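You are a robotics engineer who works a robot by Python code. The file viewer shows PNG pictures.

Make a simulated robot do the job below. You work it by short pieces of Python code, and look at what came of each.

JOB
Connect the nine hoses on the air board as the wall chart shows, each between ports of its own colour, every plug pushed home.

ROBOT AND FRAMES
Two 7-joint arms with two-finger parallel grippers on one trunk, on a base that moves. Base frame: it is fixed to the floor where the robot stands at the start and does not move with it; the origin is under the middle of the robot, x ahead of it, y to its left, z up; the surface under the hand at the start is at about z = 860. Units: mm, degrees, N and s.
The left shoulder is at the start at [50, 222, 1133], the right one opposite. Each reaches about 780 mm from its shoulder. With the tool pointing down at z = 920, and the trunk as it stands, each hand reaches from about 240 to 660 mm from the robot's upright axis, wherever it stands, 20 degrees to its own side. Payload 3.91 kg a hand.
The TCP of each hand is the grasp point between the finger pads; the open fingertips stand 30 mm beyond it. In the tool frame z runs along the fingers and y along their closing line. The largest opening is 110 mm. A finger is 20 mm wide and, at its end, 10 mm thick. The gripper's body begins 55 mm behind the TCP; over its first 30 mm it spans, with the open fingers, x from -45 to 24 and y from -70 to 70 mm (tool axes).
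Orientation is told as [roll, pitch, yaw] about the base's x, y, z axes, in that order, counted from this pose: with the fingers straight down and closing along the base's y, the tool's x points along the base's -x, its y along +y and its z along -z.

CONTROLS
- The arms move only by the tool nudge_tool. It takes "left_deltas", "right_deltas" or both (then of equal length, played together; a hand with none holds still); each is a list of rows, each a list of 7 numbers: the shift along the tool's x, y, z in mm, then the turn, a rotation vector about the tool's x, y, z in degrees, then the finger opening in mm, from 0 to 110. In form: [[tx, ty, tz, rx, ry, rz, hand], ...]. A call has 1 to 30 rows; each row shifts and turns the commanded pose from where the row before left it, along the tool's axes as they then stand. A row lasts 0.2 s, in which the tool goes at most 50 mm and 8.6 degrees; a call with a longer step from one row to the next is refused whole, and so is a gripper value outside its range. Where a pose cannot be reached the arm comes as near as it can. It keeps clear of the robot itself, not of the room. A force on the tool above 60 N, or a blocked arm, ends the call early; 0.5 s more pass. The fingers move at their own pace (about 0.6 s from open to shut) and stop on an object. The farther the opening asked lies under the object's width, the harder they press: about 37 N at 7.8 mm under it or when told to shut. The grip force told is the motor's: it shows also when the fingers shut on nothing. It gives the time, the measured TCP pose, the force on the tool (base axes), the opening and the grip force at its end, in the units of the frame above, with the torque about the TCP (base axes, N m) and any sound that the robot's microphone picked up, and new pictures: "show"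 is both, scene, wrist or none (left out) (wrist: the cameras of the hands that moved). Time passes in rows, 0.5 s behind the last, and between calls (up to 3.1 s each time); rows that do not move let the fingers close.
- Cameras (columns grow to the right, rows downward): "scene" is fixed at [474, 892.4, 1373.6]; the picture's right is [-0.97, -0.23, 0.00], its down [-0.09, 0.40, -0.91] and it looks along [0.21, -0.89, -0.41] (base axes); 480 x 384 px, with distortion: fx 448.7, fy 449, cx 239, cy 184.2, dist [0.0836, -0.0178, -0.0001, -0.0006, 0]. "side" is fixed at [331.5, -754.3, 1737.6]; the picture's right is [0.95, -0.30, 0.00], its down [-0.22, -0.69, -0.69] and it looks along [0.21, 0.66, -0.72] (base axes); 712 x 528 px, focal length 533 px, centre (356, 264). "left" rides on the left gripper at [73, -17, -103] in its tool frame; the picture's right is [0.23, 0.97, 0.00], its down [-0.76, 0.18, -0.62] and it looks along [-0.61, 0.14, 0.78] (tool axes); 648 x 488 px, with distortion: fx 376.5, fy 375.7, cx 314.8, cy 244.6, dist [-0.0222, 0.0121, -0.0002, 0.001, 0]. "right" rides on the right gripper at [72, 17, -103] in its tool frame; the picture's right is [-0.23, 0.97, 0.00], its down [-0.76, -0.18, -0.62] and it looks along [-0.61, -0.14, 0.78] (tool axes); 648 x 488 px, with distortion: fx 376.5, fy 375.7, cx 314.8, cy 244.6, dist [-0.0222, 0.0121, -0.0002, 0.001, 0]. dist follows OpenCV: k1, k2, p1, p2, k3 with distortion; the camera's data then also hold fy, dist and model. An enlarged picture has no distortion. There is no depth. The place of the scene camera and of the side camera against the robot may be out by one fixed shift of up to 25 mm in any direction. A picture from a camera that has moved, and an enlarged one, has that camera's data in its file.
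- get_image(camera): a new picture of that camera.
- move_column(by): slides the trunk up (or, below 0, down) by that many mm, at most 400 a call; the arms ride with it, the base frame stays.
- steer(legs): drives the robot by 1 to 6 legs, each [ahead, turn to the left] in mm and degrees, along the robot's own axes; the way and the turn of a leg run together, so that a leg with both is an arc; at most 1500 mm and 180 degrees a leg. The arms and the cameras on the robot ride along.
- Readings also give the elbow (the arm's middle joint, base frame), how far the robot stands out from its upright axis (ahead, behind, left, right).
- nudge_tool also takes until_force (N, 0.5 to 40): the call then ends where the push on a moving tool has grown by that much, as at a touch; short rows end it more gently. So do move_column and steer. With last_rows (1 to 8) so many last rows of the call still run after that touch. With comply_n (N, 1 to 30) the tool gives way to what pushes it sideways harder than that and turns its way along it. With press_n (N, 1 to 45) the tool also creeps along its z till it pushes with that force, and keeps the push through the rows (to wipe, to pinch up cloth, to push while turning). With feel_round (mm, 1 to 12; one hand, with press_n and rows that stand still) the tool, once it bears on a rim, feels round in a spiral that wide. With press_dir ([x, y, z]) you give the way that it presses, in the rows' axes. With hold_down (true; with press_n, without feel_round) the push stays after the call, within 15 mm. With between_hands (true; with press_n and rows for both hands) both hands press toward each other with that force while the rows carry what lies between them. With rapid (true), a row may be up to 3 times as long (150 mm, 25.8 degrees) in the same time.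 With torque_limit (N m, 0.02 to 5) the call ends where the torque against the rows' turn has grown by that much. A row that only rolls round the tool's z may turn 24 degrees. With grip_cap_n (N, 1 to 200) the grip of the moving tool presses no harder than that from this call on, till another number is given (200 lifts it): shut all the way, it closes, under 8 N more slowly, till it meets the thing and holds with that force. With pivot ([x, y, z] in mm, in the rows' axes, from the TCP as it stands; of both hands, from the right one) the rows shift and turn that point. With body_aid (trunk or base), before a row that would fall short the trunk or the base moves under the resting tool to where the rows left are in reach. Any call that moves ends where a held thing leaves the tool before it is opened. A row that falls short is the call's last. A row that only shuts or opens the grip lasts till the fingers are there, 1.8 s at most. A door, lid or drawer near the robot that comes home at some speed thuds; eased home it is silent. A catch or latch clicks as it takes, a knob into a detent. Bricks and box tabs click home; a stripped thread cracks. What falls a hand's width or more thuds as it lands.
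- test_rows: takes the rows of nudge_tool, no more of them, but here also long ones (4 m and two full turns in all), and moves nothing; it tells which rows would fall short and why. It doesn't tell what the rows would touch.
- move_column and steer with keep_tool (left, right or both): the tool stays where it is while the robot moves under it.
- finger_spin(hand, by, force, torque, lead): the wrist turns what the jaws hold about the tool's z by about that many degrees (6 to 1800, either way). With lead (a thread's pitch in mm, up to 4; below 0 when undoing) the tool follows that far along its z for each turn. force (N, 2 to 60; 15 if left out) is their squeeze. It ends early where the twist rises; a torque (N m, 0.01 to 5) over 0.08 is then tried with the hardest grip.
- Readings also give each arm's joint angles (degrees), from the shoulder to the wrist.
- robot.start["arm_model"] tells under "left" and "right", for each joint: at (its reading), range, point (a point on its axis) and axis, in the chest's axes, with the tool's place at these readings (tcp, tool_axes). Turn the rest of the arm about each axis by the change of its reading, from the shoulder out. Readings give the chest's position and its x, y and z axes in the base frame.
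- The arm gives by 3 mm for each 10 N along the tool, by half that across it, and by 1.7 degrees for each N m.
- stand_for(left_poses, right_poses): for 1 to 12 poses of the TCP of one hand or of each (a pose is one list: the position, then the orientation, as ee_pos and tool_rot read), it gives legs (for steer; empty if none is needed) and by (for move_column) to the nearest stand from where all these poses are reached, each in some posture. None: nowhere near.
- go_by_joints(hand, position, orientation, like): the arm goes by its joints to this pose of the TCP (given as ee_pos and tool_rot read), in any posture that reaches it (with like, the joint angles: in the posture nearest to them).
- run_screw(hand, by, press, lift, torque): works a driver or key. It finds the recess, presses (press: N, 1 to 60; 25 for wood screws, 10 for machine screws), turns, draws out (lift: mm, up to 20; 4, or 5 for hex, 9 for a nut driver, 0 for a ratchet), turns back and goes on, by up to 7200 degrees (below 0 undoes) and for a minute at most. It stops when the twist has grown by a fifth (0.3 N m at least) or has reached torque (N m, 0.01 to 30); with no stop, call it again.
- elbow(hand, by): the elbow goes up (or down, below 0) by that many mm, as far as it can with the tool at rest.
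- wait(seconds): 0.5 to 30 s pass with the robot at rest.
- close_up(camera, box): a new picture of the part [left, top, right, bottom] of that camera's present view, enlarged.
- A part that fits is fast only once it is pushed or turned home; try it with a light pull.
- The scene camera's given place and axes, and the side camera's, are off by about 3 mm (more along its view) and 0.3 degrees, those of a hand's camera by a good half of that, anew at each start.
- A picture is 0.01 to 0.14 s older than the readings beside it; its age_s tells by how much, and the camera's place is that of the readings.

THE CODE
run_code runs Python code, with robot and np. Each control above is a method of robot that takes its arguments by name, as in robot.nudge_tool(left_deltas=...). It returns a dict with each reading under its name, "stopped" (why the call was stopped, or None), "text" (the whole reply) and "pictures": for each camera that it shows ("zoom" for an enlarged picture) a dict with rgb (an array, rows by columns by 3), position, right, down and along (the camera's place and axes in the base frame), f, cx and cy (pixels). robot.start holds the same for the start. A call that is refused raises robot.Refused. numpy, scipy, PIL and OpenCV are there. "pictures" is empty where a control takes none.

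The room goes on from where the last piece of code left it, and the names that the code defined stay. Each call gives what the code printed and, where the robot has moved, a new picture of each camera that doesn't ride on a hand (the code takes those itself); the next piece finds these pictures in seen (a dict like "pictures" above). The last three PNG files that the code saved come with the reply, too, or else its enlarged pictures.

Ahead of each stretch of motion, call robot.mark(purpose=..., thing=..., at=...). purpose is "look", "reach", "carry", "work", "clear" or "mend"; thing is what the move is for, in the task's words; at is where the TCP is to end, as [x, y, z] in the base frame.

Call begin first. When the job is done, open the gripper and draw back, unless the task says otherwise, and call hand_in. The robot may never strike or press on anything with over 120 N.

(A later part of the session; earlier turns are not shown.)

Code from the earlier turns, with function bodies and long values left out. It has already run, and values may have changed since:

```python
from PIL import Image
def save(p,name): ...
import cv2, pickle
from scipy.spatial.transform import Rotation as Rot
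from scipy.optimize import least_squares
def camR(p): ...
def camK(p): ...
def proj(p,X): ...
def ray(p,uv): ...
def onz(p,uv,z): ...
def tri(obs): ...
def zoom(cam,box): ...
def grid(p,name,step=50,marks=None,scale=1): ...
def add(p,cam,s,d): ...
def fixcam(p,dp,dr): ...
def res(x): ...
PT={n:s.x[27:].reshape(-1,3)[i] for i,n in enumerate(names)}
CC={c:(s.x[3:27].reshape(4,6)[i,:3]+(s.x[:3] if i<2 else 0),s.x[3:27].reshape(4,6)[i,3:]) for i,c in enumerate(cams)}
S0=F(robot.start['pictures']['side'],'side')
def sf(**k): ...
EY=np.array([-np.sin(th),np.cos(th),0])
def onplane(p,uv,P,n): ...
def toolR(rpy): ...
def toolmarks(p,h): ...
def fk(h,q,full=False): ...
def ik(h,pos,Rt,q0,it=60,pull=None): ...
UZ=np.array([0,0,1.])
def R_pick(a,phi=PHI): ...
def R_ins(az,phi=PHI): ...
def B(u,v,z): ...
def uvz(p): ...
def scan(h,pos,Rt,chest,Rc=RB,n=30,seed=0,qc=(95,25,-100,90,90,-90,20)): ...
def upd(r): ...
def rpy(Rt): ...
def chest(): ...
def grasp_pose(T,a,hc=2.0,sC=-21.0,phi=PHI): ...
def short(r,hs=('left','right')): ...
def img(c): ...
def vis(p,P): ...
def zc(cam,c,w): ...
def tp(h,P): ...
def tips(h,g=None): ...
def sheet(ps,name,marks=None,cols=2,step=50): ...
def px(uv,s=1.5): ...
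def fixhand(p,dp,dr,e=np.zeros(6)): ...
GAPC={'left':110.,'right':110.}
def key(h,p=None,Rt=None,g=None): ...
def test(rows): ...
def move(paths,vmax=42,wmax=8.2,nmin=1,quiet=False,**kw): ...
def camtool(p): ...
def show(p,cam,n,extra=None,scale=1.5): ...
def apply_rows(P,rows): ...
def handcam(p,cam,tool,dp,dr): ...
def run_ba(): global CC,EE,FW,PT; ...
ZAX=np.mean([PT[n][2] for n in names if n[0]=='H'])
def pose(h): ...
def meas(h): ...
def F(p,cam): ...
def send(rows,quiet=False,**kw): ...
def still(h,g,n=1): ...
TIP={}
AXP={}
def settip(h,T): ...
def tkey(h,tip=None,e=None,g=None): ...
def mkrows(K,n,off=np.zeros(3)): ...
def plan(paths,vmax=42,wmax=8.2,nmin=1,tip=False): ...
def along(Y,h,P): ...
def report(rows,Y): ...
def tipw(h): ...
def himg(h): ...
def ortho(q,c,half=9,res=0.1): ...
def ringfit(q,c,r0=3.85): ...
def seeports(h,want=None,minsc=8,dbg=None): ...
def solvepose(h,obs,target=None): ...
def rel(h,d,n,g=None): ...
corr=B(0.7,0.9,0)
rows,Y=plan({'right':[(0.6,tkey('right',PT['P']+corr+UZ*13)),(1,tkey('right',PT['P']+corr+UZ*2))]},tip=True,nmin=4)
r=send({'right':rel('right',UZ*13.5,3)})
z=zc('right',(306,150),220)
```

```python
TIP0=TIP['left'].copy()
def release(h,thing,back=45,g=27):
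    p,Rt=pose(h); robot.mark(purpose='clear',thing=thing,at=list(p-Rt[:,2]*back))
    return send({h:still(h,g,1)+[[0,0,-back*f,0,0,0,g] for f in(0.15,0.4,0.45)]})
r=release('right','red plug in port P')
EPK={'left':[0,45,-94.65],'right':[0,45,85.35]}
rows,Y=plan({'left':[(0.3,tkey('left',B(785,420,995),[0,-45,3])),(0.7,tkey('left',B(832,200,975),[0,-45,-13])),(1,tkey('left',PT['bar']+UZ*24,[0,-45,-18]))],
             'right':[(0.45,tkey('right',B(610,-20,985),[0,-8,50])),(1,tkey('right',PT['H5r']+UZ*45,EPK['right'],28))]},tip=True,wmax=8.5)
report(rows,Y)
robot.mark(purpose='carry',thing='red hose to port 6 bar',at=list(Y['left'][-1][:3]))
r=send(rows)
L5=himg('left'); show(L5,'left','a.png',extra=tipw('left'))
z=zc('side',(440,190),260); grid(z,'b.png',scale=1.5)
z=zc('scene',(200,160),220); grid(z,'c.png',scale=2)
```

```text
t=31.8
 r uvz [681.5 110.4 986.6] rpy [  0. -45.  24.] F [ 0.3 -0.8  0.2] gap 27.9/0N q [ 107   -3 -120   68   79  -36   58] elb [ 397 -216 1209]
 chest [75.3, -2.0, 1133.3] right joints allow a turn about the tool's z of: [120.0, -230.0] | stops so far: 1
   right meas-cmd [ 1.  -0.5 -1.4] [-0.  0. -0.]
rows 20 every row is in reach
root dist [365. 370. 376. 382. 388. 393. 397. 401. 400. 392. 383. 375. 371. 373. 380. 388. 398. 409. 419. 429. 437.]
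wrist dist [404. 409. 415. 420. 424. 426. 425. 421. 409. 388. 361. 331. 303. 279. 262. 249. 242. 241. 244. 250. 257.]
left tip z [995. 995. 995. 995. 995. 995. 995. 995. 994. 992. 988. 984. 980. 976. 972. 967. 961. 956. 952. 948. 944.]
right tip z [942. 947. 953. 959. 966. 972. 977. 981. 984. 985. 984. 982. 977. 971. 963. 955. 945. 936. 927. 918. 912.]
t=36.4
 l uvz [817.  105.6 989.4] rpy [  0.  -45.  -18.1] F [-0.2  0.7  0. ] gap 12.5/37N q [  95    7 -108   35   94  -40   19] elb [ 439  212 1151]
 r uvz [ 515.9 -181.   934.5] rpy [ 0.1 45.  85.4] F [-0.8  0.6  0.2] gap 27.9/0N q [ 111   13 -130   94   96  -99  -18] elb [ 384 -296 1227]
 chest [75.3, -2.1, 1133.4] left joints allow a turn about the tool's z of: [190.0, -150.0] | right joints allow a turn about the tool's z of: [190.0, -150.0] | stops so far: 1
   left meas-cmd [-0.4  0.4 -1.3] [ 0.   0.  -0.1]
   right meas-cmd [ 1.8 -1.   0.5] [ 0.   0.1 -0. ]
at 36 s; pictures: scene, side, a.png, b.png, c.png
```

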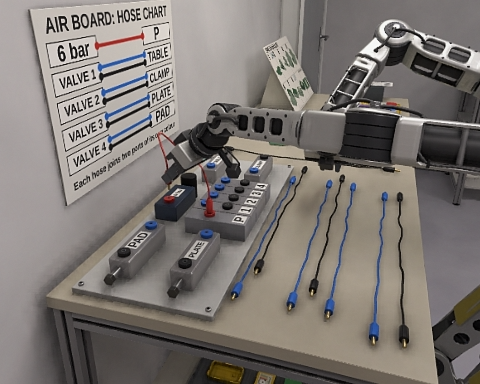

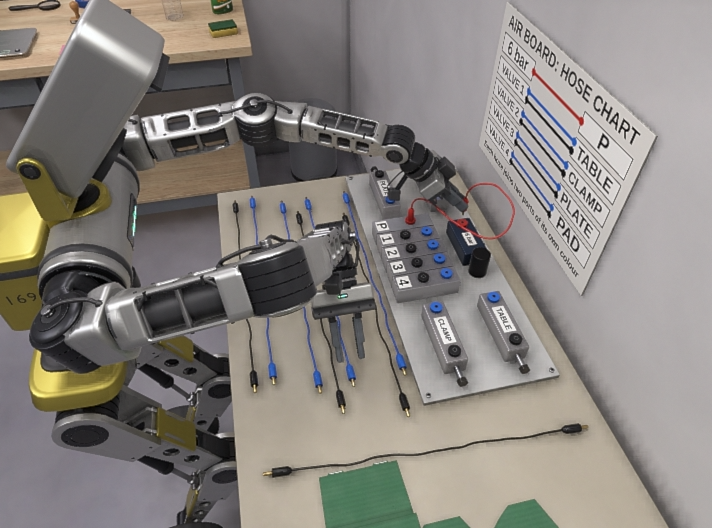

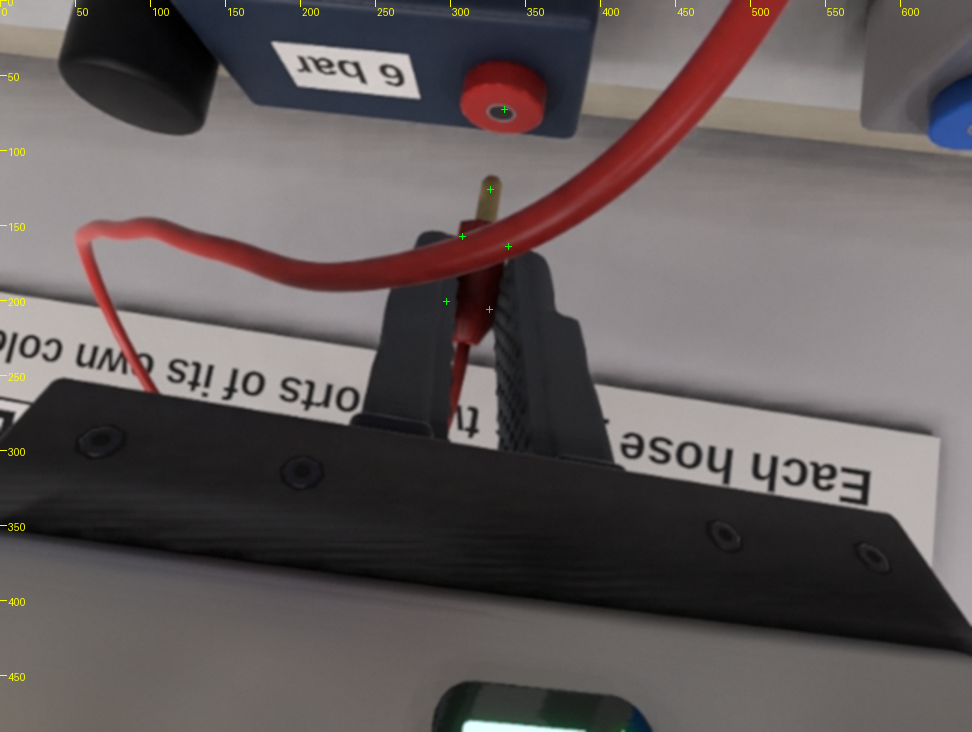

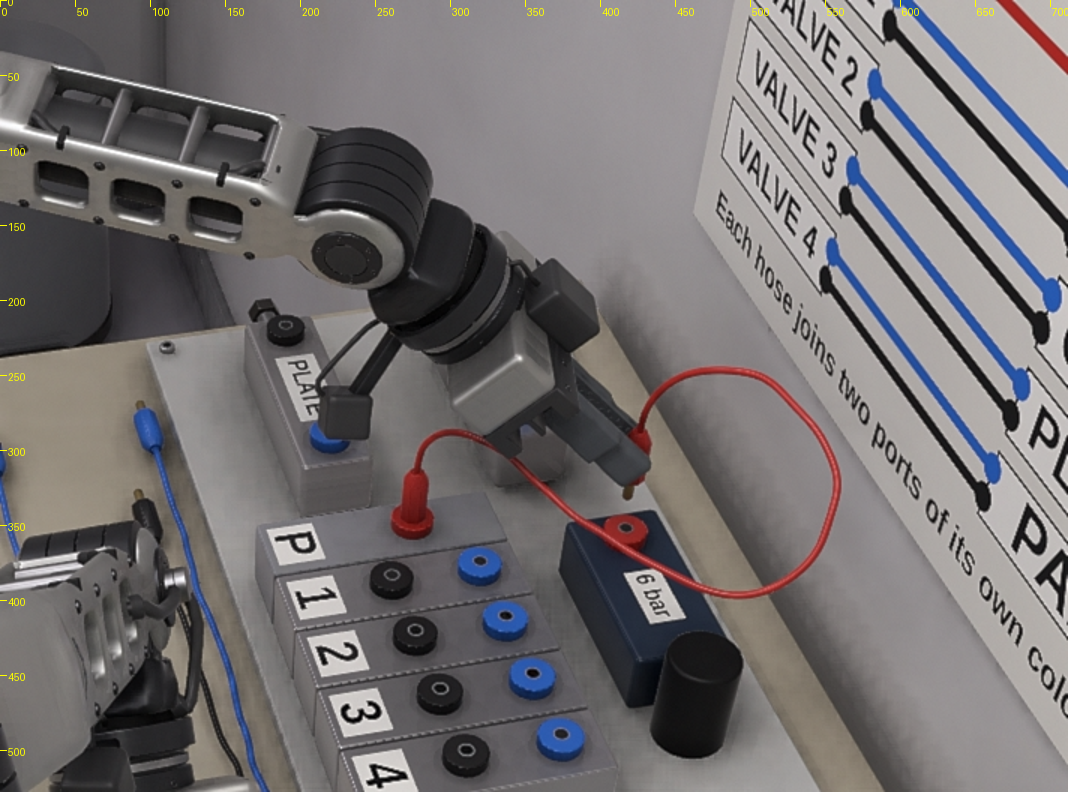

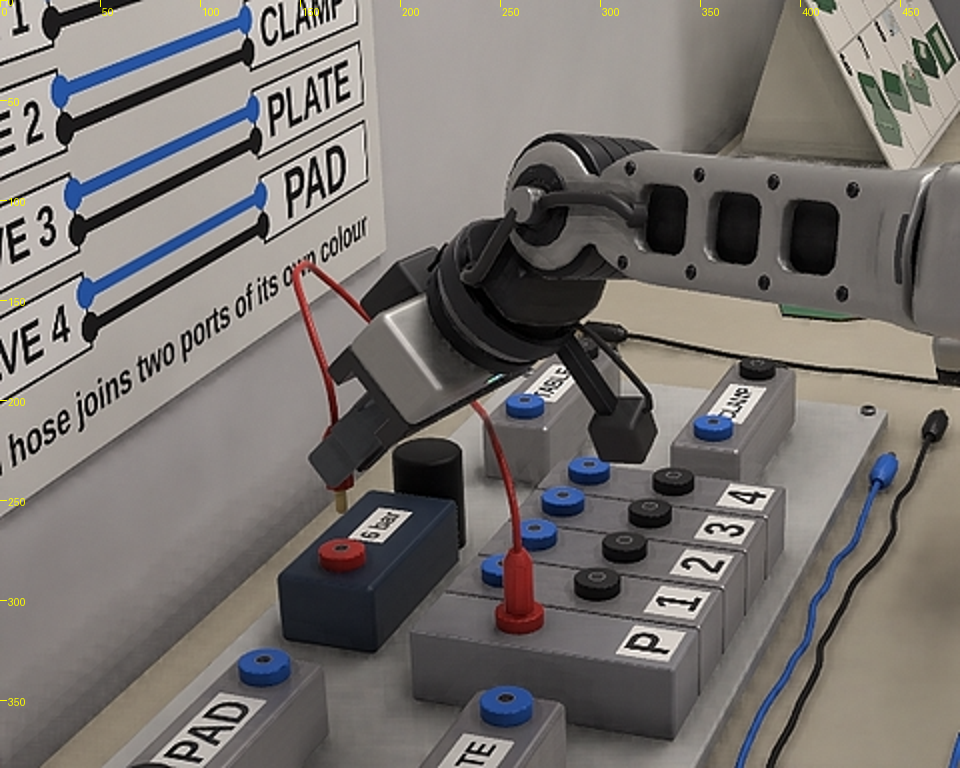

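```python
def samp(im,uv):
    uv=uv.astype(np.float32).reshape(1,-1,2); return cv2.remap(im,uv[...,0],uv[...,1],cv2.INTER_LINEAR)[0]
def capsule(q,T,a,r=3.05,L=9):
    v=T-q['position']; v/=np.linalg.norm(v); n=np.cross(a,v); n/=np.linalg.norm(n); m=np.cross(v,n); m*=np.sign(m@a)
    P=[];N=[]
    for s_ in np.linspace(0.5,L,9):
        for sg in(-1,1): P.append(T-s_*a+sg*r*n); N.append(sg*n)
    for t in np.radians(np.linspace(10,170,13)):
        d=np.cos(t)*n+np.sin(t)*m; P.append(T+r*d); N.append(d)
    return np.array(P),np.array(N),n,m
def findpin(q,T,a,rng=3.0,e=0.4,L=9):
    im=cv2.GaussianBlur(q['rgb'].astype(np.float32),(0,0),1.0)
    P,N,n,m=capsule(q,T,a,L=L); ui=proj(q,P-e*N); uo=proj(q,P+e*N); u0=proj(q,T)[0]
    dn=proj(q,T+n)[0]-u0; dm=proj(q,T+m)[0]-u0; best=(-1,)
    for i in np.arange(-rng,rng+.01,0.1):
        for j in np.arange(-rng,rng+.01,0.2):
            d=i*dn+j*dm; ci=samp(im,ui+d); co=samp(im,uo+d)
            br=np.clip(np.minimum(ci[:,1]-ci[:,2],ci[:,0]-ci[:,2]),0,25)/25
            sc=(np.minimum(np.linalg.norm(ci-co,axis=1),60)*(0.4+0.6*br)).mean()
            if sc>best[0]: best=(sc,i,j,d)
    sc,i,j,d=best
    return T+i*n+j*m,sc,proj(q,P)+d,u0+d
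def pin_in_hand(h):
    p,Rt=pose(h); T=p+Rt@TIP[h]; a=Rt@AXP[h]; base=F(himg(h),h)
    z=zc(h,proj(base,T)[0]+[0,15],115); q=F(z,h); X,sc,out,uv=findpin(q,T,a)
    # keep the depth given by the pick: slide along the ray to the plane of the plug's axis
    nn=np.cross(a,Rt[:,1]); o,d=ray(q,uv); X=o+d*((T-o)@nn)/(d@nn)
    return Rt.T@(X-p),sc,q,out
def pin_fixed(cam,T):
    c0=F(robot.start['pictures'][cam],cam); z=zc(cam,proj(c0,T)[0],712/6 if cam=='side' else 80); q=F(z,cam)
    X,sc,out,uv=findpin(q,T,-UZ,e=0.6,L=7); return X,sc,q,out
def crop(q,out,w=110):
    im=q['rgb'].copy()
    for u in out: cv2.circle(im,(int(round(u[0])),int(round(u[1]))),1,(0,255,0),-1)
    c=out.mean(0); s_=max(40,int(np.ptp(out,axis=0).max()*0.9))
    return cv2.resize(cv2.getRectSubPix(im,(2*s_,2*s_),(float(c[0]),float(c[1]))),(181*2,181*2))
def align(h,port,dbg='a.png'):
    t,sc,q,out=pin_in_hand(h); print('tip in tool',t,'was',TIP[h],'score %.0f'%sc); ims=[crop(q,out)]
    TIP[h]=t
    obs=seeports(h,dbg='_p.bmp'); print([(o[0],o[3].round(1),round(o[4])) for o in obs])
    x,f=solvepose(h,obs,port); print('tip err',uvz(x[:3]),x[3:],'res',np.abs(f).max() if len(f) else None)
    T=tipw(h)+x[:3]
    for cam in('scene','side'):
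        X,sc,q,out=pin_fixed(cam,T); print(cam,'pin offset',uvz(X-T),'score %.0f'%sc); ims.append(crop(q,out))
    top=np.hstack(ims); bot=np.array(Image.open('_p.bmp')); W=max(top.shape[1],bot.shape[1])
    pad=lambda i:np.pad(i,((0,0),(0,W-i.shape[1]),(0,0)))
    Image.fromarray(np.vstack([pad(top),pad(bot)])).save(dbg)
    return x[:3]
err=align('left','bar')
```

```text
tip in tool [17.21  0.1  48.65] was [17.05  0.   48.49] score 55
[('bar', array([ 2. , -0.9]), 54)]
tip err [-0.46  0.71 -0.94] [ 0.01  0.   -0.  ] res 0.0863736155520372
scene pin offset [-1.22 -0.91  0.55] score 48
side pin offset [-1.42  1.17  0.46] score 37
at 36 s; pictures: a.png
```

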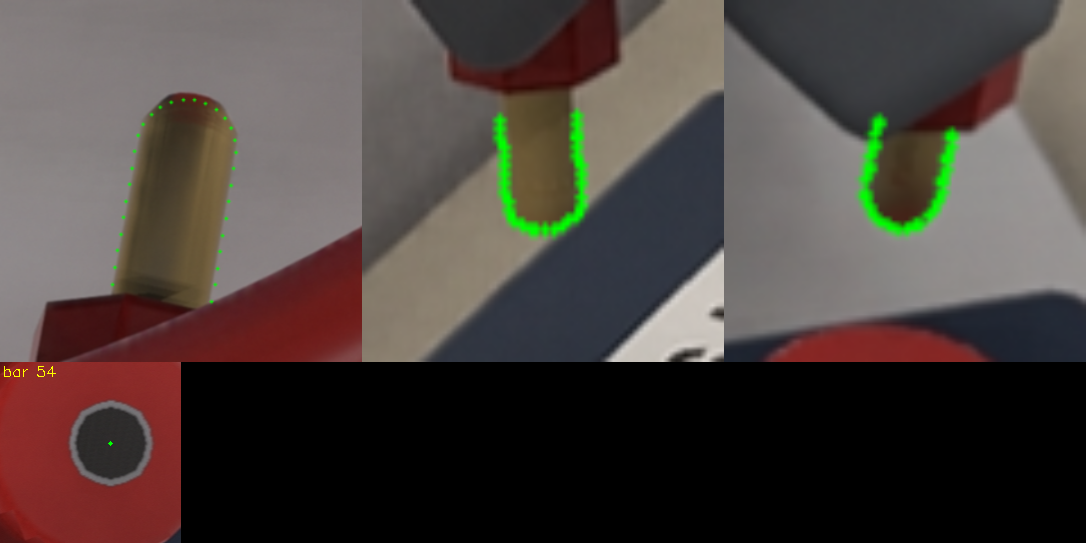

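```python
DB={'left':-0.6,'right':-0.6}
def align(h,port,dbg='a.png',use=('scene','side'),minfix=24):
    t,sc,q,out=pin_in_hand(h); print('tip in tool',t,'score %.0f'%sc,end='; '); ims=[crop(q,out)]
    if sc>20: TIP[h]=t
    obs=seeports(h,dbg='_p.bmp',minsc=25); print([(o[0],tuple(o[3].round(1).tolist()),round(o[4])) for o in obs])
    x,f=solvepose(h,obs,port); t0,Rt=pose(h); c=tipw(h); fw=np.cross(Rt@AXP[h],Rt[:,1]); fw*=np.sign(fw@Rt[:,2])
    T=c+x[:3]+DB[h]*fw; fo=[]
    for cam in use:
        X,sc,q,out=pin_fixed(cam,T); ok=sc>minfix and np.linalg.norm(X-T)<2.8
        print(' ',cam,uvz(X-T).round(1),'score %.0f'%sc,'used' if ok else 'not used',end=';'); ims.append(crop(q,out))
        if ok: fo.append((q,proj(q,X)[0]))
    def tool(x):
        dR=Rot.from_rotvec(np.radians(x[3:6])).as_matrix(); return c+x[:3]+dR@(t0-c),dR@Rt
    def res(x):
        r=list(x[:3]/0.8)+list(x[3:6]/0.15)+[(x[6]-DB[h])/0.5]
        for n,z,uv,_,sc in obs:
            q=handcam(z,h,tool(x),*CC[h]); r+=list((proj(q,PT[n])[0]-uv)*np.linalg.norm(PT[n]-q['position'])/q['f']/(0.12 if n==port else 0.25))
        for q,uv in fo:
            r+=list((proj(q,c+x[:3]+x[6]*fw)[0]-uv)*np.linalg.norm(c-q['position'])/q['f']/np.array([0.3,0.7]))
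        return r
    s=least_squares(res,np.r_[x,DB[h]],loss='soft_l1',f_scale=2); e=s.x[:3]+s.x[6]*fw
    print('\n  tip error',uvz(e).round(2),'depth %.2f'%s.x[6],'rot',s.x[3:6].round(2),'max res %.1f'%np.abs(s.fun).max())
    top=np.hstack(ims); bot=np.array(Image.open('_p.bmp')); W=max(top.shape[1],bot.shape[1])
    pad=lambda i:np.pad(i,((0,0),(0,W-i.shape[1]),(0,0)))
    Image.fromarray(np.vstack([pad(top),pad(bot)])).save(dbg)
    return e
def mtip(h,port): 
    p,Rt=meas(h); return uvz(p+Rt@TIP[h]-PT[port]).round(1)
def insert(h,port,e,thing,name='b.png'):
    tgt=PT[port]-e; robot.mark(purpose='work',thing=thing,at=list(pose(h)[0]+tgt-UZ*13-tipw(h)))
    rows,Y=plan({h:[(0.6,tkey(h,tgt+UZ*11)),(1,tkey(h,tgt+UZ*1))]},tip=True,nmin=3)
    r=send(rows,quiet=True); f=np.array(r[h+'_wrist_force']); print('entry',uvz(f).round(1),mtip(h,port),r['stopped'])
    if r['stopped'] or np.linalg.norm(f)>3.5: return False
    r=send({h:rel(h,-UZ*25,8)},until_force=24,quiet=True); snap='snap' in r['text']
    print('push',uvz(np.array(r[h+'_wrist_force'])).round(1),mtip(h,port),'snap' if snap else 'NO SNAP',r['stopped'],[l for l in r['text'].split('\n') if 'heard' in l])
    if not snap or r['stopped']: return False
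    r=send({h:rel(h,UZ*16.5,3)},quiet=True); print('pull',uvz(np.array(r[h+'_wrist_force'])).round(1),mtip(h,port),[l for l in r['text'].split('\n') if 'heard' in l])
    z=zc(h,(306 if h=='right' else 326,150),220); grid(z,name,step=0)
    return r[h+'_wrist_force'][2]<-1 and mtip(h,port)[2]<-10
err=align('left','bar')
ok=insert('left','bar',err,'red plug into port 6 bar'); print(ok)
```

```text
tip in tool [17.21  0.1  48.65] score 55; [('bar', (2.0, -0.9), 56)]
  scene [-0.8 -0.8  0.7] score 48 used;  side [-0.9  1.1  0.6] score 38 used;
  tip error [-2.26  1.01 -0.27] depth -0.77 rot [0.01 0.01 0.  ] max res 1.8
entry [-0.1 -0.   0. ] [ 1.9 -0.5 -0.7] None
push [-6.1  2.1 14.6] [  1.8   0.7 -14.2] snap None ['heard: snap']
pull [ 1.   0.8 -9.9] [  2.   -0.5 -13.5] []
True
at 40 s; pictures: scene, side, a.png, b.png
```

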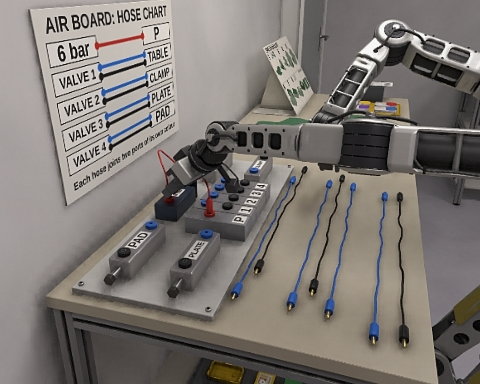

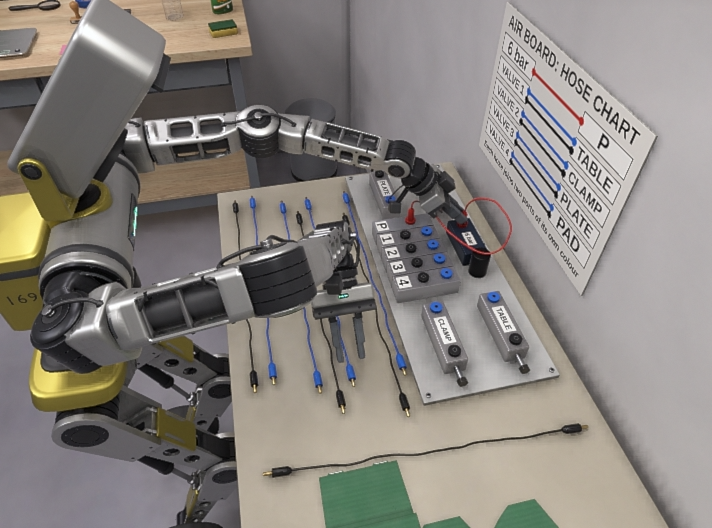

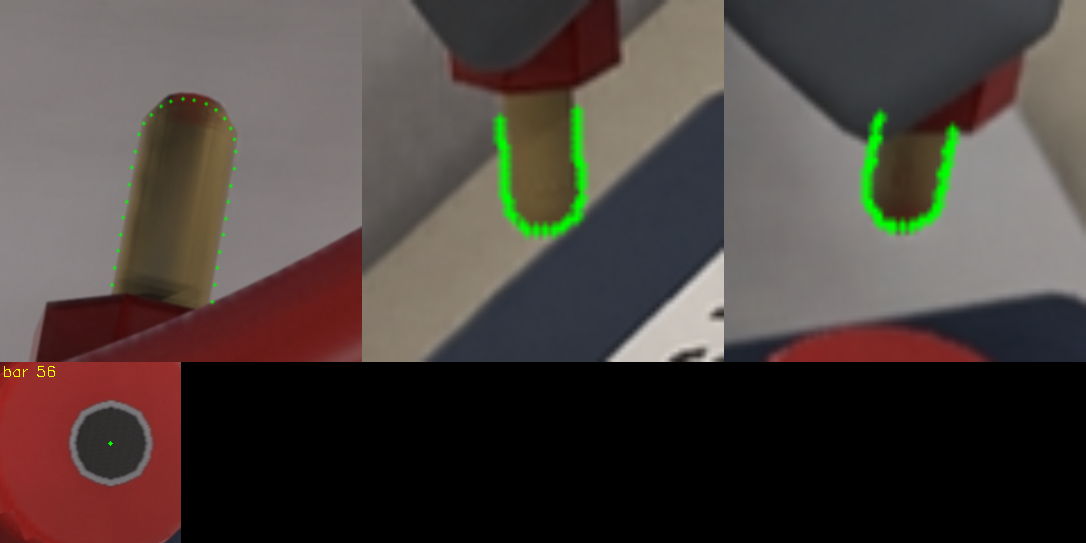

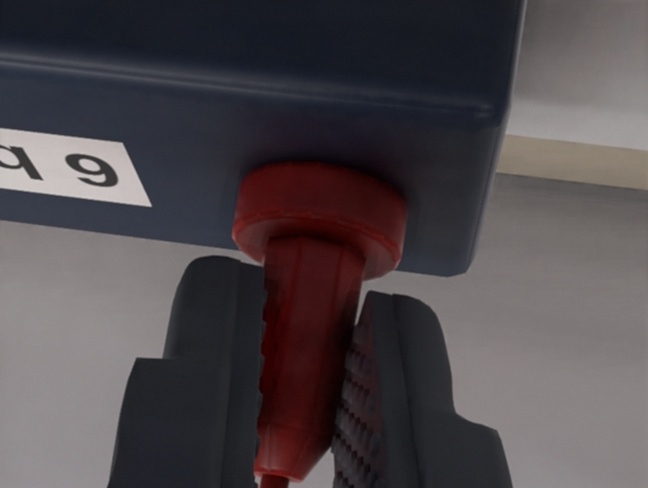

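```python
r=release('left','red plug in port 6 bar',back=55)
TIP={h:TIP0.copy() for h in TIP}
rows,Y=plan({'left':[(0.3,tkey('left',B(690,175,1030),[0,-32,-26])),(0.65,tkey('left',B(570,275,990),[0,8,-62])),(1,tkey('left',PT['H5l']+UZ*45,EPK['left'],28))]},tip=True,wmax=8.5)
report(rows,Y)
robot.mark(purpose='reach',thing='blue hose, left plug',at=list(Y['left'][-1][:3]))
r=send(rows)
def seeplug(h,n,a=None):
    a=(EY if n[-1]=='l' else -EY) if a is None else a
    base=F(himg(h),h); z=zc(h,proj(base,PT[n]-a*14)[0],170); q=F(z,h)
    X,sc,out,uv=findpin(q,PT[n],a,rng=4); X=onz(q,uv,ZAX)
    root=proj(q,[X-a*44.5,X-a*11.2])
    im=q['rgb'].copy()
    for u in list(out)+list(root): cv2.circle(im,(int(round(u[0])),int(round(u[1]))),1,(0,255,0),-1)
    print(n,'offset',uvz(X-PT[n]).round(1),'score %.0f'%sc); return X,im
Xl,i1=seeplug('left','H5l'); Xr,i2=seeplug('right','H5r'); save(np.hstack([i1,i2]),'a.png')
z=zc('side',(440,230),240); grid(z,'b.png',step=0)
```

```text
t=42.8
 l uvz [782.7 113.4 997.5] rpy [ -0.1 -44.9 -18. ] F [-0.5 -1.  -0.6] gap 27.2/0N q [ 102   16 -116   57   87  -38   36] elb [ 430  259 1185]
 chest [75.6, -3.4, 1132.1] left joints allow a turn about the tool's z of: [200.0, -130.0] | stops so far: 1
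   left meas-cmd [ 0.8  0.3 -1.1] [-0.   0.1 -0.1]
rows 27 every row is in reach
left tip z [ 952.  960.  970.  980.  991. 1002. 1012. 1021. 1027. 1030. 1029. 1027. 1022. 1016. 1010. 1002.  995.  988.  980.  972.  964.  955.  947.  938.  930.  923.
  917.  912.]
t=48.6
 l uvz [513.1 283.1 933.8] rpy [  0.2  44.8 -94.5] F [ 0.3  0.4 -0.6] gap 27.2/0N q [ 112   27 -132  101   86  -97  -24] elb [ 407  322 1224]
 chest [77.0, -2.0, 1133.2] left joints allow a turn about the tool's z of: [140.0, -200.0] | stops so far: 1
   left meas-cmd [-0.8  0.4 -0.2] [-0.2 -0.1  0. ]
H5l offset [-0.4 -1.1  0. ] score 36
H5r offset [-0.5  0.4 -0. ] score 43
at 49 s; pictures: scene, side, a.png, b.png
```

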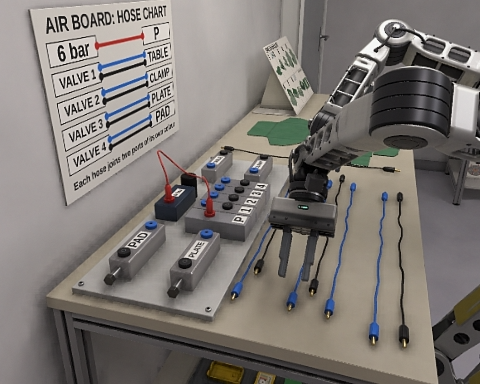

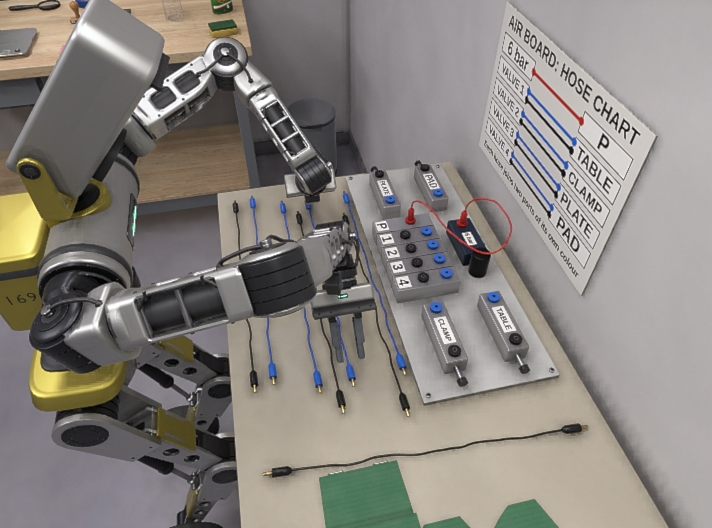

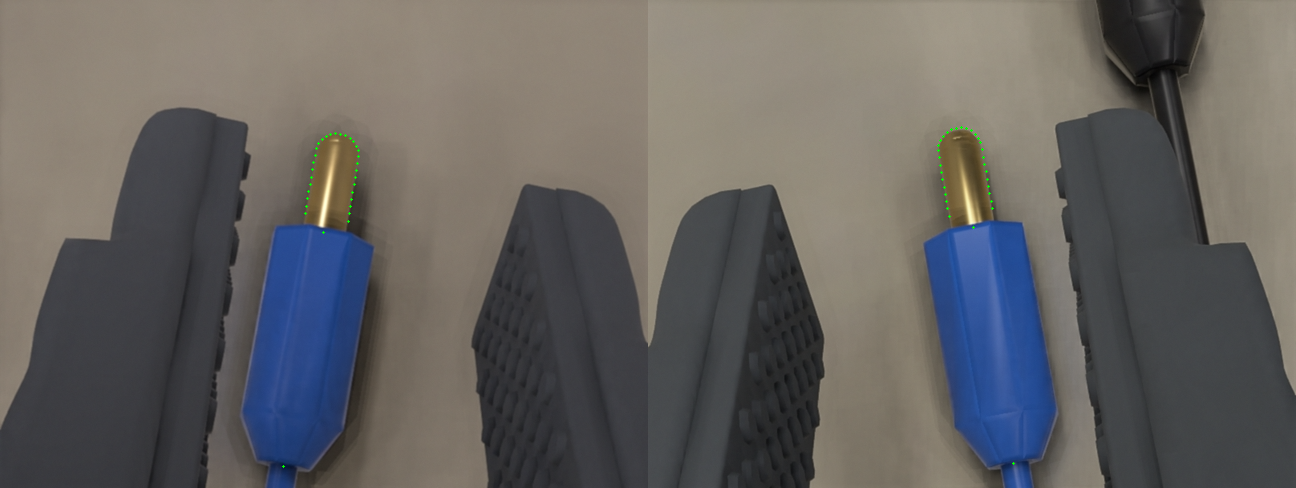

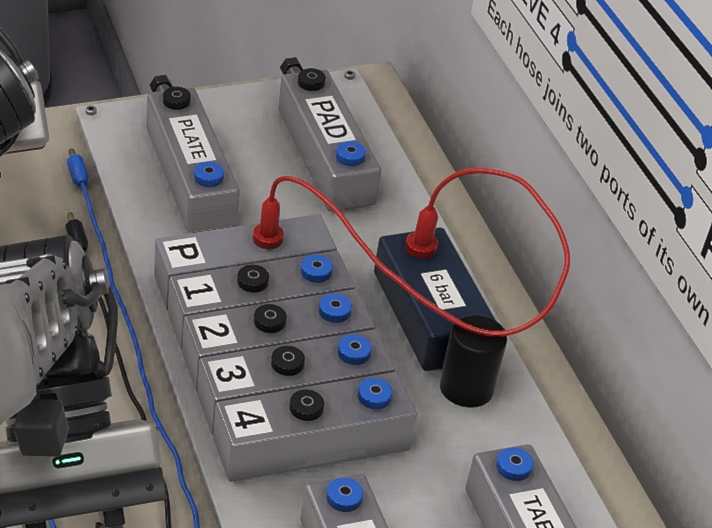

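```python
def pick(X,thing,hc={'left':1.7,'right':1.7},g=28,A={'left':EY,'right':-EY}):
    G={h:grasp_pose(X[h],A[h],hc=hc[h]) for h in X}
    robot.mark(purpose='reach',thing=thing,at=list(next(iter(G.values()))[0]))
    rows,Y=plan({h:[(0.55,key(h,G[h][0]+UZ*16,G[h][1],g)),(1,key(h,G[h][0],G[h][1],g))] for h in X},nmin=5)
    r=send(rows,quiet=True); print('down',[uvz(np.array(r[h+'_wrist_force'])).round(1) for h in X],r['stopped'])
    if r['stopped'] or any(np.linalg.norm(r[h+'_wrist_force'])>5 for h in X): return False
    r=send({h:still(h,0,2) for h in X},quiet=True); print('shut',[(r[h+'_finger_gap'],r[h+'_finger_force'],uvz(np.array(r[h+'_wrist_force'])).round(1)) for h in X])
    ims=[]
    for h in X:
        settip(h,X[h]); t,sc,q,out=pin_in_hand(h); print(h,'tip',TIP[h],'seen',t,round(sc))
        ims.append(zc(h,(315,185),230)['rgb'])
    save(np.hstack(ims),'c.png')
    return all(11<r[h+'_finger_gap']<14.5 for h in X)
ok=pick({'left':Xl,'right':Xr},'blue hose, both plugs'); print(ok)
def lift_key(h,up=45,inw=18):
    sg=1 if h=='left' else -1; e=rpy(pose(h)[1])
    return tkey(h,tipw(h)+UZ*up-EY*sg*inw,[0,35,e[2]+sg*7])
def carry_plan(pl,pr,el=-4.65,er=-4.65,mid=None,pre=None,hgt=22):
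    P={'left':PT[pl],'right':PT[pr]}; E={'left':el,'right':er}; K={}
    for h in P:
        sg=1 if h=='left' else -1; a=uvz(tipw(h)); b=uvz(P[h])
        m=B(0.55*a[0]+0.45*min(b[0]-70,680),0.35*(a[1]-sg*40)+0.65*b[1],985) if mid is None else B(*mid[h])
        q=B(b[0]-42,b[1],b[2]+hgt+22) if pre is None else B(*pre[h])
        y0=EPK[h][2]
        K[h]=[(0.18,lift_key(h)),(0.52,tkey(h,m,[0,-8,y0+(E[h]-y0)*0.58])),(0.82,tkey(h,q,[0,-38,y0+(E[h]-y0)*0.95])),(1,tkey(h,P[h]+UZ*hgt,[0,-45,E[h]]))]
    return plan(K,tip=True,wmax=8.5)
rows,Y=carry_plan('1b','TAb',er=0); report(rows,Y)
```

```text
down [array([-0.1,  0.9,  0.4]), array([ 0. , -0.2, -0.2])] None
shut [(12.4, 37.0, array([0.6, 0.2, 0.5])), (12.4, 37.0, array([ 0. , -0.2, -0.1]))]
left tip [16.9   0.   48.64] seen [17.85  0.4  49.59] 33
right tip [16.9   0.   48.64] seen [18.28  0.7  50.01] 45
True
rows 32 every row is in reach
root dist [465. 463. 461. 458. 454. 448. 442. 434. 426. 412. 394. 373. 351. 328. 308. 290. 276. 267. 258. 249. 241. 234. 229. 226. 224. 224. 224. 224. 224. 224. 224.
 225. 225.]
wrist dist [192. 194. 196. 198. 201. 205. 209. 215. 223. 232. 243. 257. 272. 288. 302. 314. 322. 328. 328. 323. 312. 298. 282. 269. 259. 253. 248. 244. 241. 239. 238.
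 237. 237.]
left tip z [867. 871. 876. 881. 887. 894. 901. 908. 916. 925. 935. 946. 956. 966. 975. 981. 985. 985. 984. 982. 979. 976. 973. 969. 966. 963. 960. 957. 953. 950. 947.
 945. 942.]
right tip z [867. 871. 876. 881. 887. 894. 901. 908. 916. 925. 935. 946. 956. 966. 975. 981. 985. 985. 984. 982. 979. 976. 973. 969. 966. 963. 960. 957. 953. 950. 947.
 945. 942.]
at 51 s; pictures: scene, side, c.png
```

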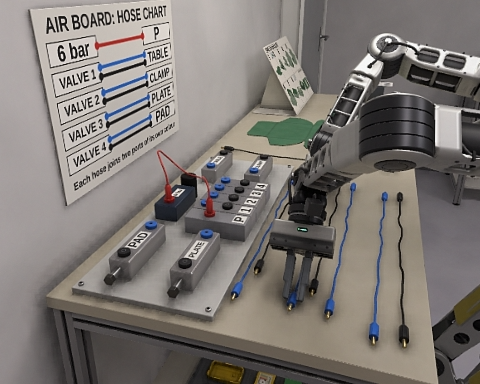

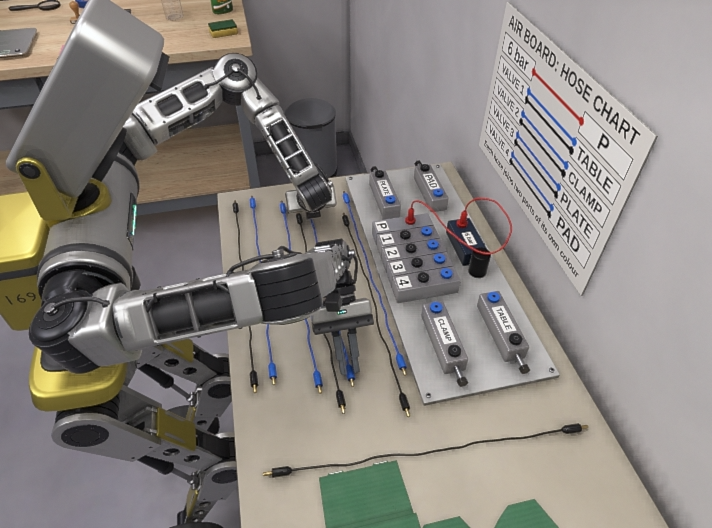

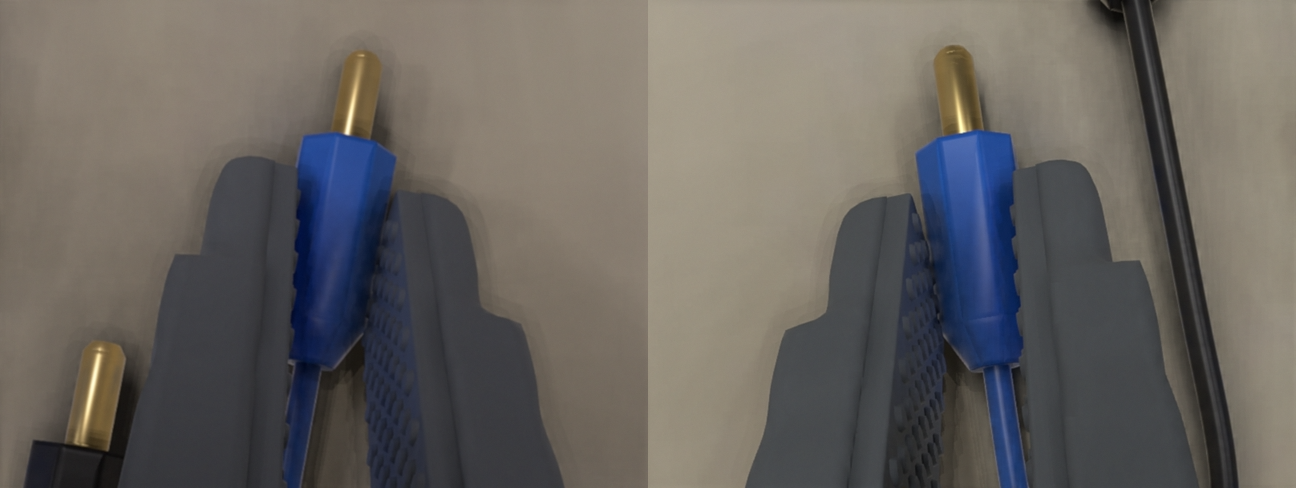

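```python
def lift_key(h,up=45,inw=18):
    sg=1 if h=='left' else -1; e=rpy(pose(h)[1])
    return tkey(h,tipw(h)+UZ*up-EY*sg*inw,[0,32,e[2]+sg*8])
def carry_plan(pl,pr,el=-4.65,er=-4.65,mid=None,pre=None,hgt=22,nmin=22):
    P={'left':PT[pl],'right':PT[pr]}; E={'left':el,'right':er}; K={}
    for h in P:
        sg=1 if h=='left' else -1; a=uvz(tipw(h)); b=uvz(P[h])
        m=B(0.55*a[0]+0.45*min(b[0]-70,680),0.45*(a[1]-sg*40)+0.55*b[1],985) if mid is None else B(*mid[h])
        q=B(b[0]-42,b[1],b[2]+hgt+22) if pre is None else B(*pre[h])
        y0=EPK[h][2]
        K[h]=[(0.18,lift_key(h)),(0.52,tkey(h,m,[0,-5,y0+(E[h]-y0)*0.52])),(0.82,tkey(h,q,[0,-36,y0+(E[h]-y0)*0.92])),(1,tkey(h,P[h]+UZ*hgt,[0,-45,E[h]]))]
    return plan(K,tip=True,wmax=8.5,nmin=nmin)
rows,Y=carry_plan('1b','TAb',er=0); report(rows,Y)
robot.mark(purpose='carry',thing='blue hose to valve 1 and TABLE',at=list(Y['left'][-1][:3]))
r=send(rows)
err=align('left','1b')
def overview(n='c.png'):
    a=zc('side',(440,250),280)['rgb']; b=zc('scene',(205,175),200)['rgb']; b=cv2.resize(b,(660,528),interpolation=cv2.INTER_CUBIC)
    save(np.hstack([a,b]),n)
def both(n='b.png'): save(np.hstack([img('left')['rgb'][:330],img('right')['rgb'][:330]]),n)
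both();overview()
```

```text
rows 27 every row is in reach
root dist [465. 463. 460. 456. 450. 443. 434. 424. 409. 390. 368. 345. 324. 304. 290. 276. 261. 247. 236. 228. 223. 223. 223. 223. 224. 224. 224. 225.]
wrist dist [192. 197. 202. 208. 216. 225. 235. 248. 262. 275. 290. 304. 317. 328. 337. 341. 336. 324. 306. 287. 272. 263. 255. 249. 244. 240. 238. 237.]
left tip z [867. 872. 878. 885. 892. 901. 909. 919. 930. 942. 955. 967. 976. 983. 985. 984. 982. 979. 975. 971. 967. 963. 960. 956. 952. 948. 945. 942.]
right tip z [867. 872. 878. 885. 892. 901. 909. 919. 930. 942. 955. 967. 976. 983. 985. 984. 982. 979. 975. 971. 967. 963. 960. 956. 952. 948. 945. 942.]
t=56.7
 l uvz [729.2  91.5 988.9] rpy [  0.1 -45.2  -4.6] F [-0.2 -0.4 -0.2] gap 12.5/37N q [ 106   16 -119   74   67  -50   74] elb [ 428  260 1202]
 r uvz [ 801.1 -124.2  989.6] rpy [  0.2 -44.9   0. ] F [ 0.3 -0.7  0.3] gap 12.3/37N q [ 102   14 -120   51   86  -39   44] elb [ 393 -302 1181]
 chest [74.6, -2.4, 1132.4] left joints allow a turn about the tool's z of: [250.0, -160.0] | right joints allow a turn about the tool's z of: [130.0, -210.0] | stops so far: 1
   left meas-cmd [-0.6 -0.4  0.2] [ 0.1 -0.2  0.1]
   right meas-cmd [ 1.1 -0.6  0.9] [0.1 0.1 0.1]
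tip in tool [17.86  0.5  49.59] score 44; [('1b', (0.3, 0.2), 57), ('2b', (0.4, 0.4), 73), ('3b', (0.5, 0.5), 62)]
  scene [-0.5 -0.6  0.7] score 32 used;  side [ 1.5 -2.8 -2.3] score 5 not used;
  tip error [-1.97 -0.3   0.42] depth -0.96 rot [ 0.04 -0.   -0.01] max res 1.3
at 57 s; pictures: scene, side, a.png, b.png, c.png
```

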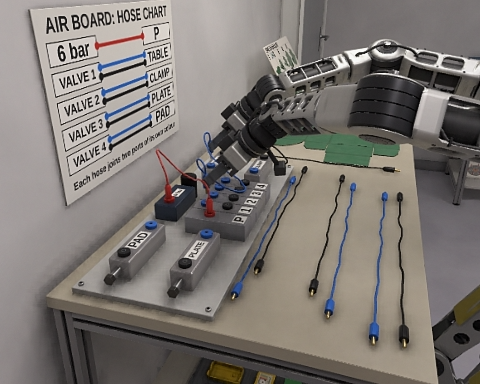

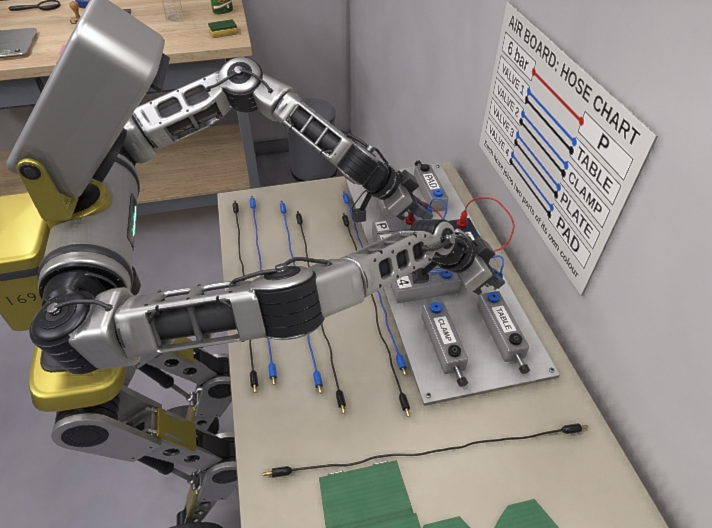

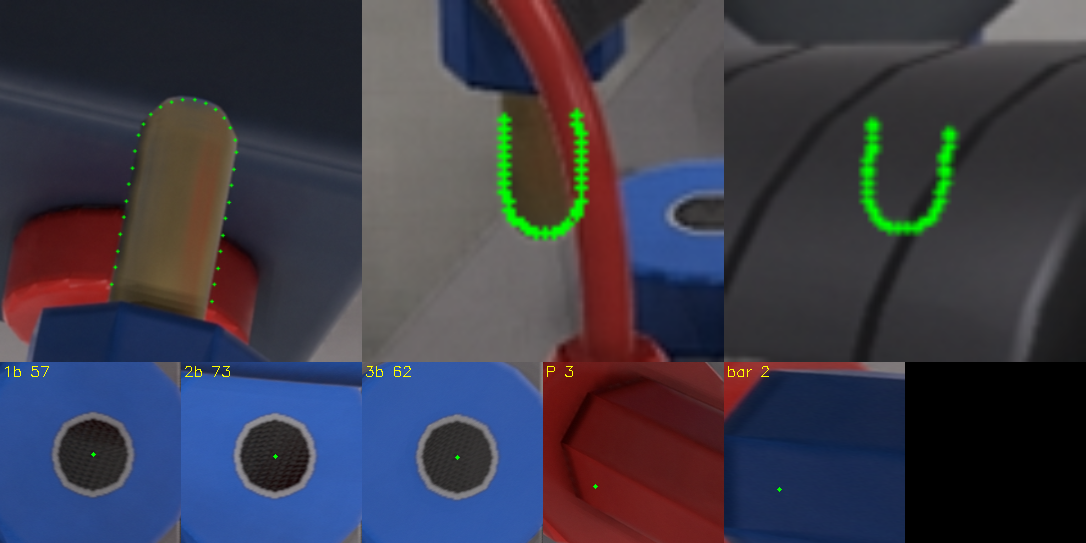

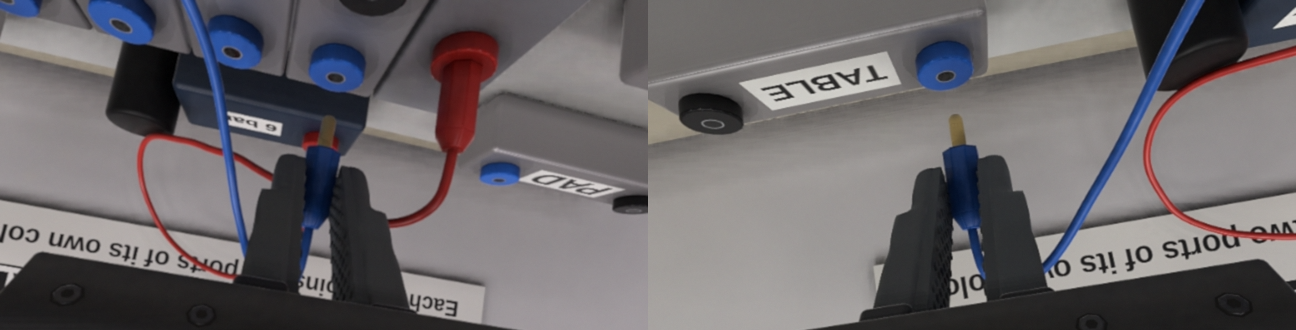

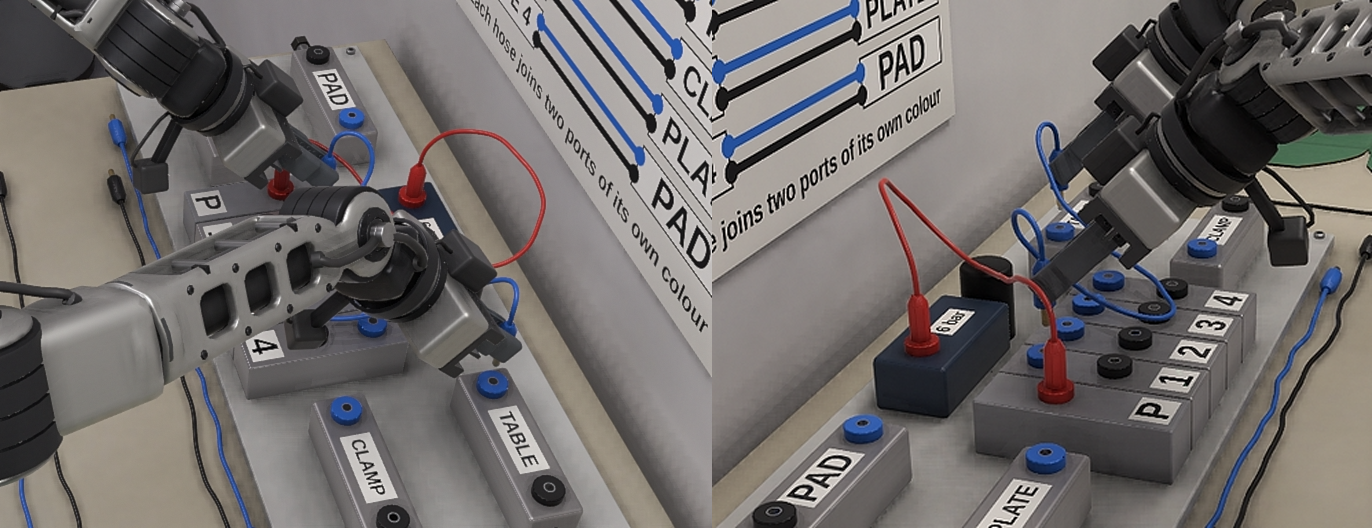

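```python
def insert(h,port,e,thing,name='b.png'):
    tgt=PT[port]-e; robot.mark(purpose='work',thing=thing,at=list(pose(h)[0]+tgt-UZ*13-tipw(h)))
    rows,Y=plan({h:[(0.6,tkey(h,tgt+UZ*10)),(1,tkey(h,tgt+UZ*1))]},tip=True,nmin=3)
    r=send(rows,quiet=True); f=np.array(r[h+'_wrist_force']); print('entry',uvz(f).round(1),mtip(h,port),r['stopped'])
    if r['stopped'] or np.linalg.norm(f)>3.5: return False
    r=send({h:rel(h,-UZ*25,8)},until_force=24,quiet=True); snap='snap' in r['text']
    print('push',uvz(np.array(r[h+'_wrist_force'])).round(1),mtip(h,port),'snap' if snap else 'NO SNAP',r['stopped'],[l for l in r['text'].split('\n') if 'heard' in l])
    if not snap or r['stopped']: return False
    r=send({h:rel(h,UZ*15,3)},quiet=True); print('pull',uvz(np.array(r[h+'_wrist_force'])).round(1),mtip(h,port),[l for l in r['text'].split('\n') if 'heard' in l])
    z=zc(h,(306 if h=='right' else 326,150),220); grid(z,name,step=0)
    return r[h+'_wrist_force'][2]<-1 and mtip(h,port)[2]<-10
ok=insert('left','1b',err,'blue plug into valve 1'); print(ok)
if ok: r=release('left','blue plug in valve 1',back=50)
overview()
```

```text
entry [-0.4 -0.4 -0.6] [1.1 1.5 0.9] None
push [-3.3  0.2 16.6] [  1.9   1.5 -13.3] snap None ['heard: snap']
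pull [ 0.9 -1.3 -6.1] [  2.5  -0.4 -13.1] []
True
t=62.9
 l uvz [696.1  90.9 992.1] rpy [ -0.1 -45.   -4.6] F [0.5 0.2 0.1] gap 27.8/0N q [ 109   19 -119   85   63  -53   80] elb [ 421  279 1215]
 chest [76.1, -2.3, 1131.5] left joints allow a turn about the tool's z of: [260.0, -160.0] | stops so far: 1
   left meas-cmd [-0.3 -0.8 -1.9] [-0.1  0.  -0. ]
at 63 s; pictures: scene, side, b.png, c.png
```

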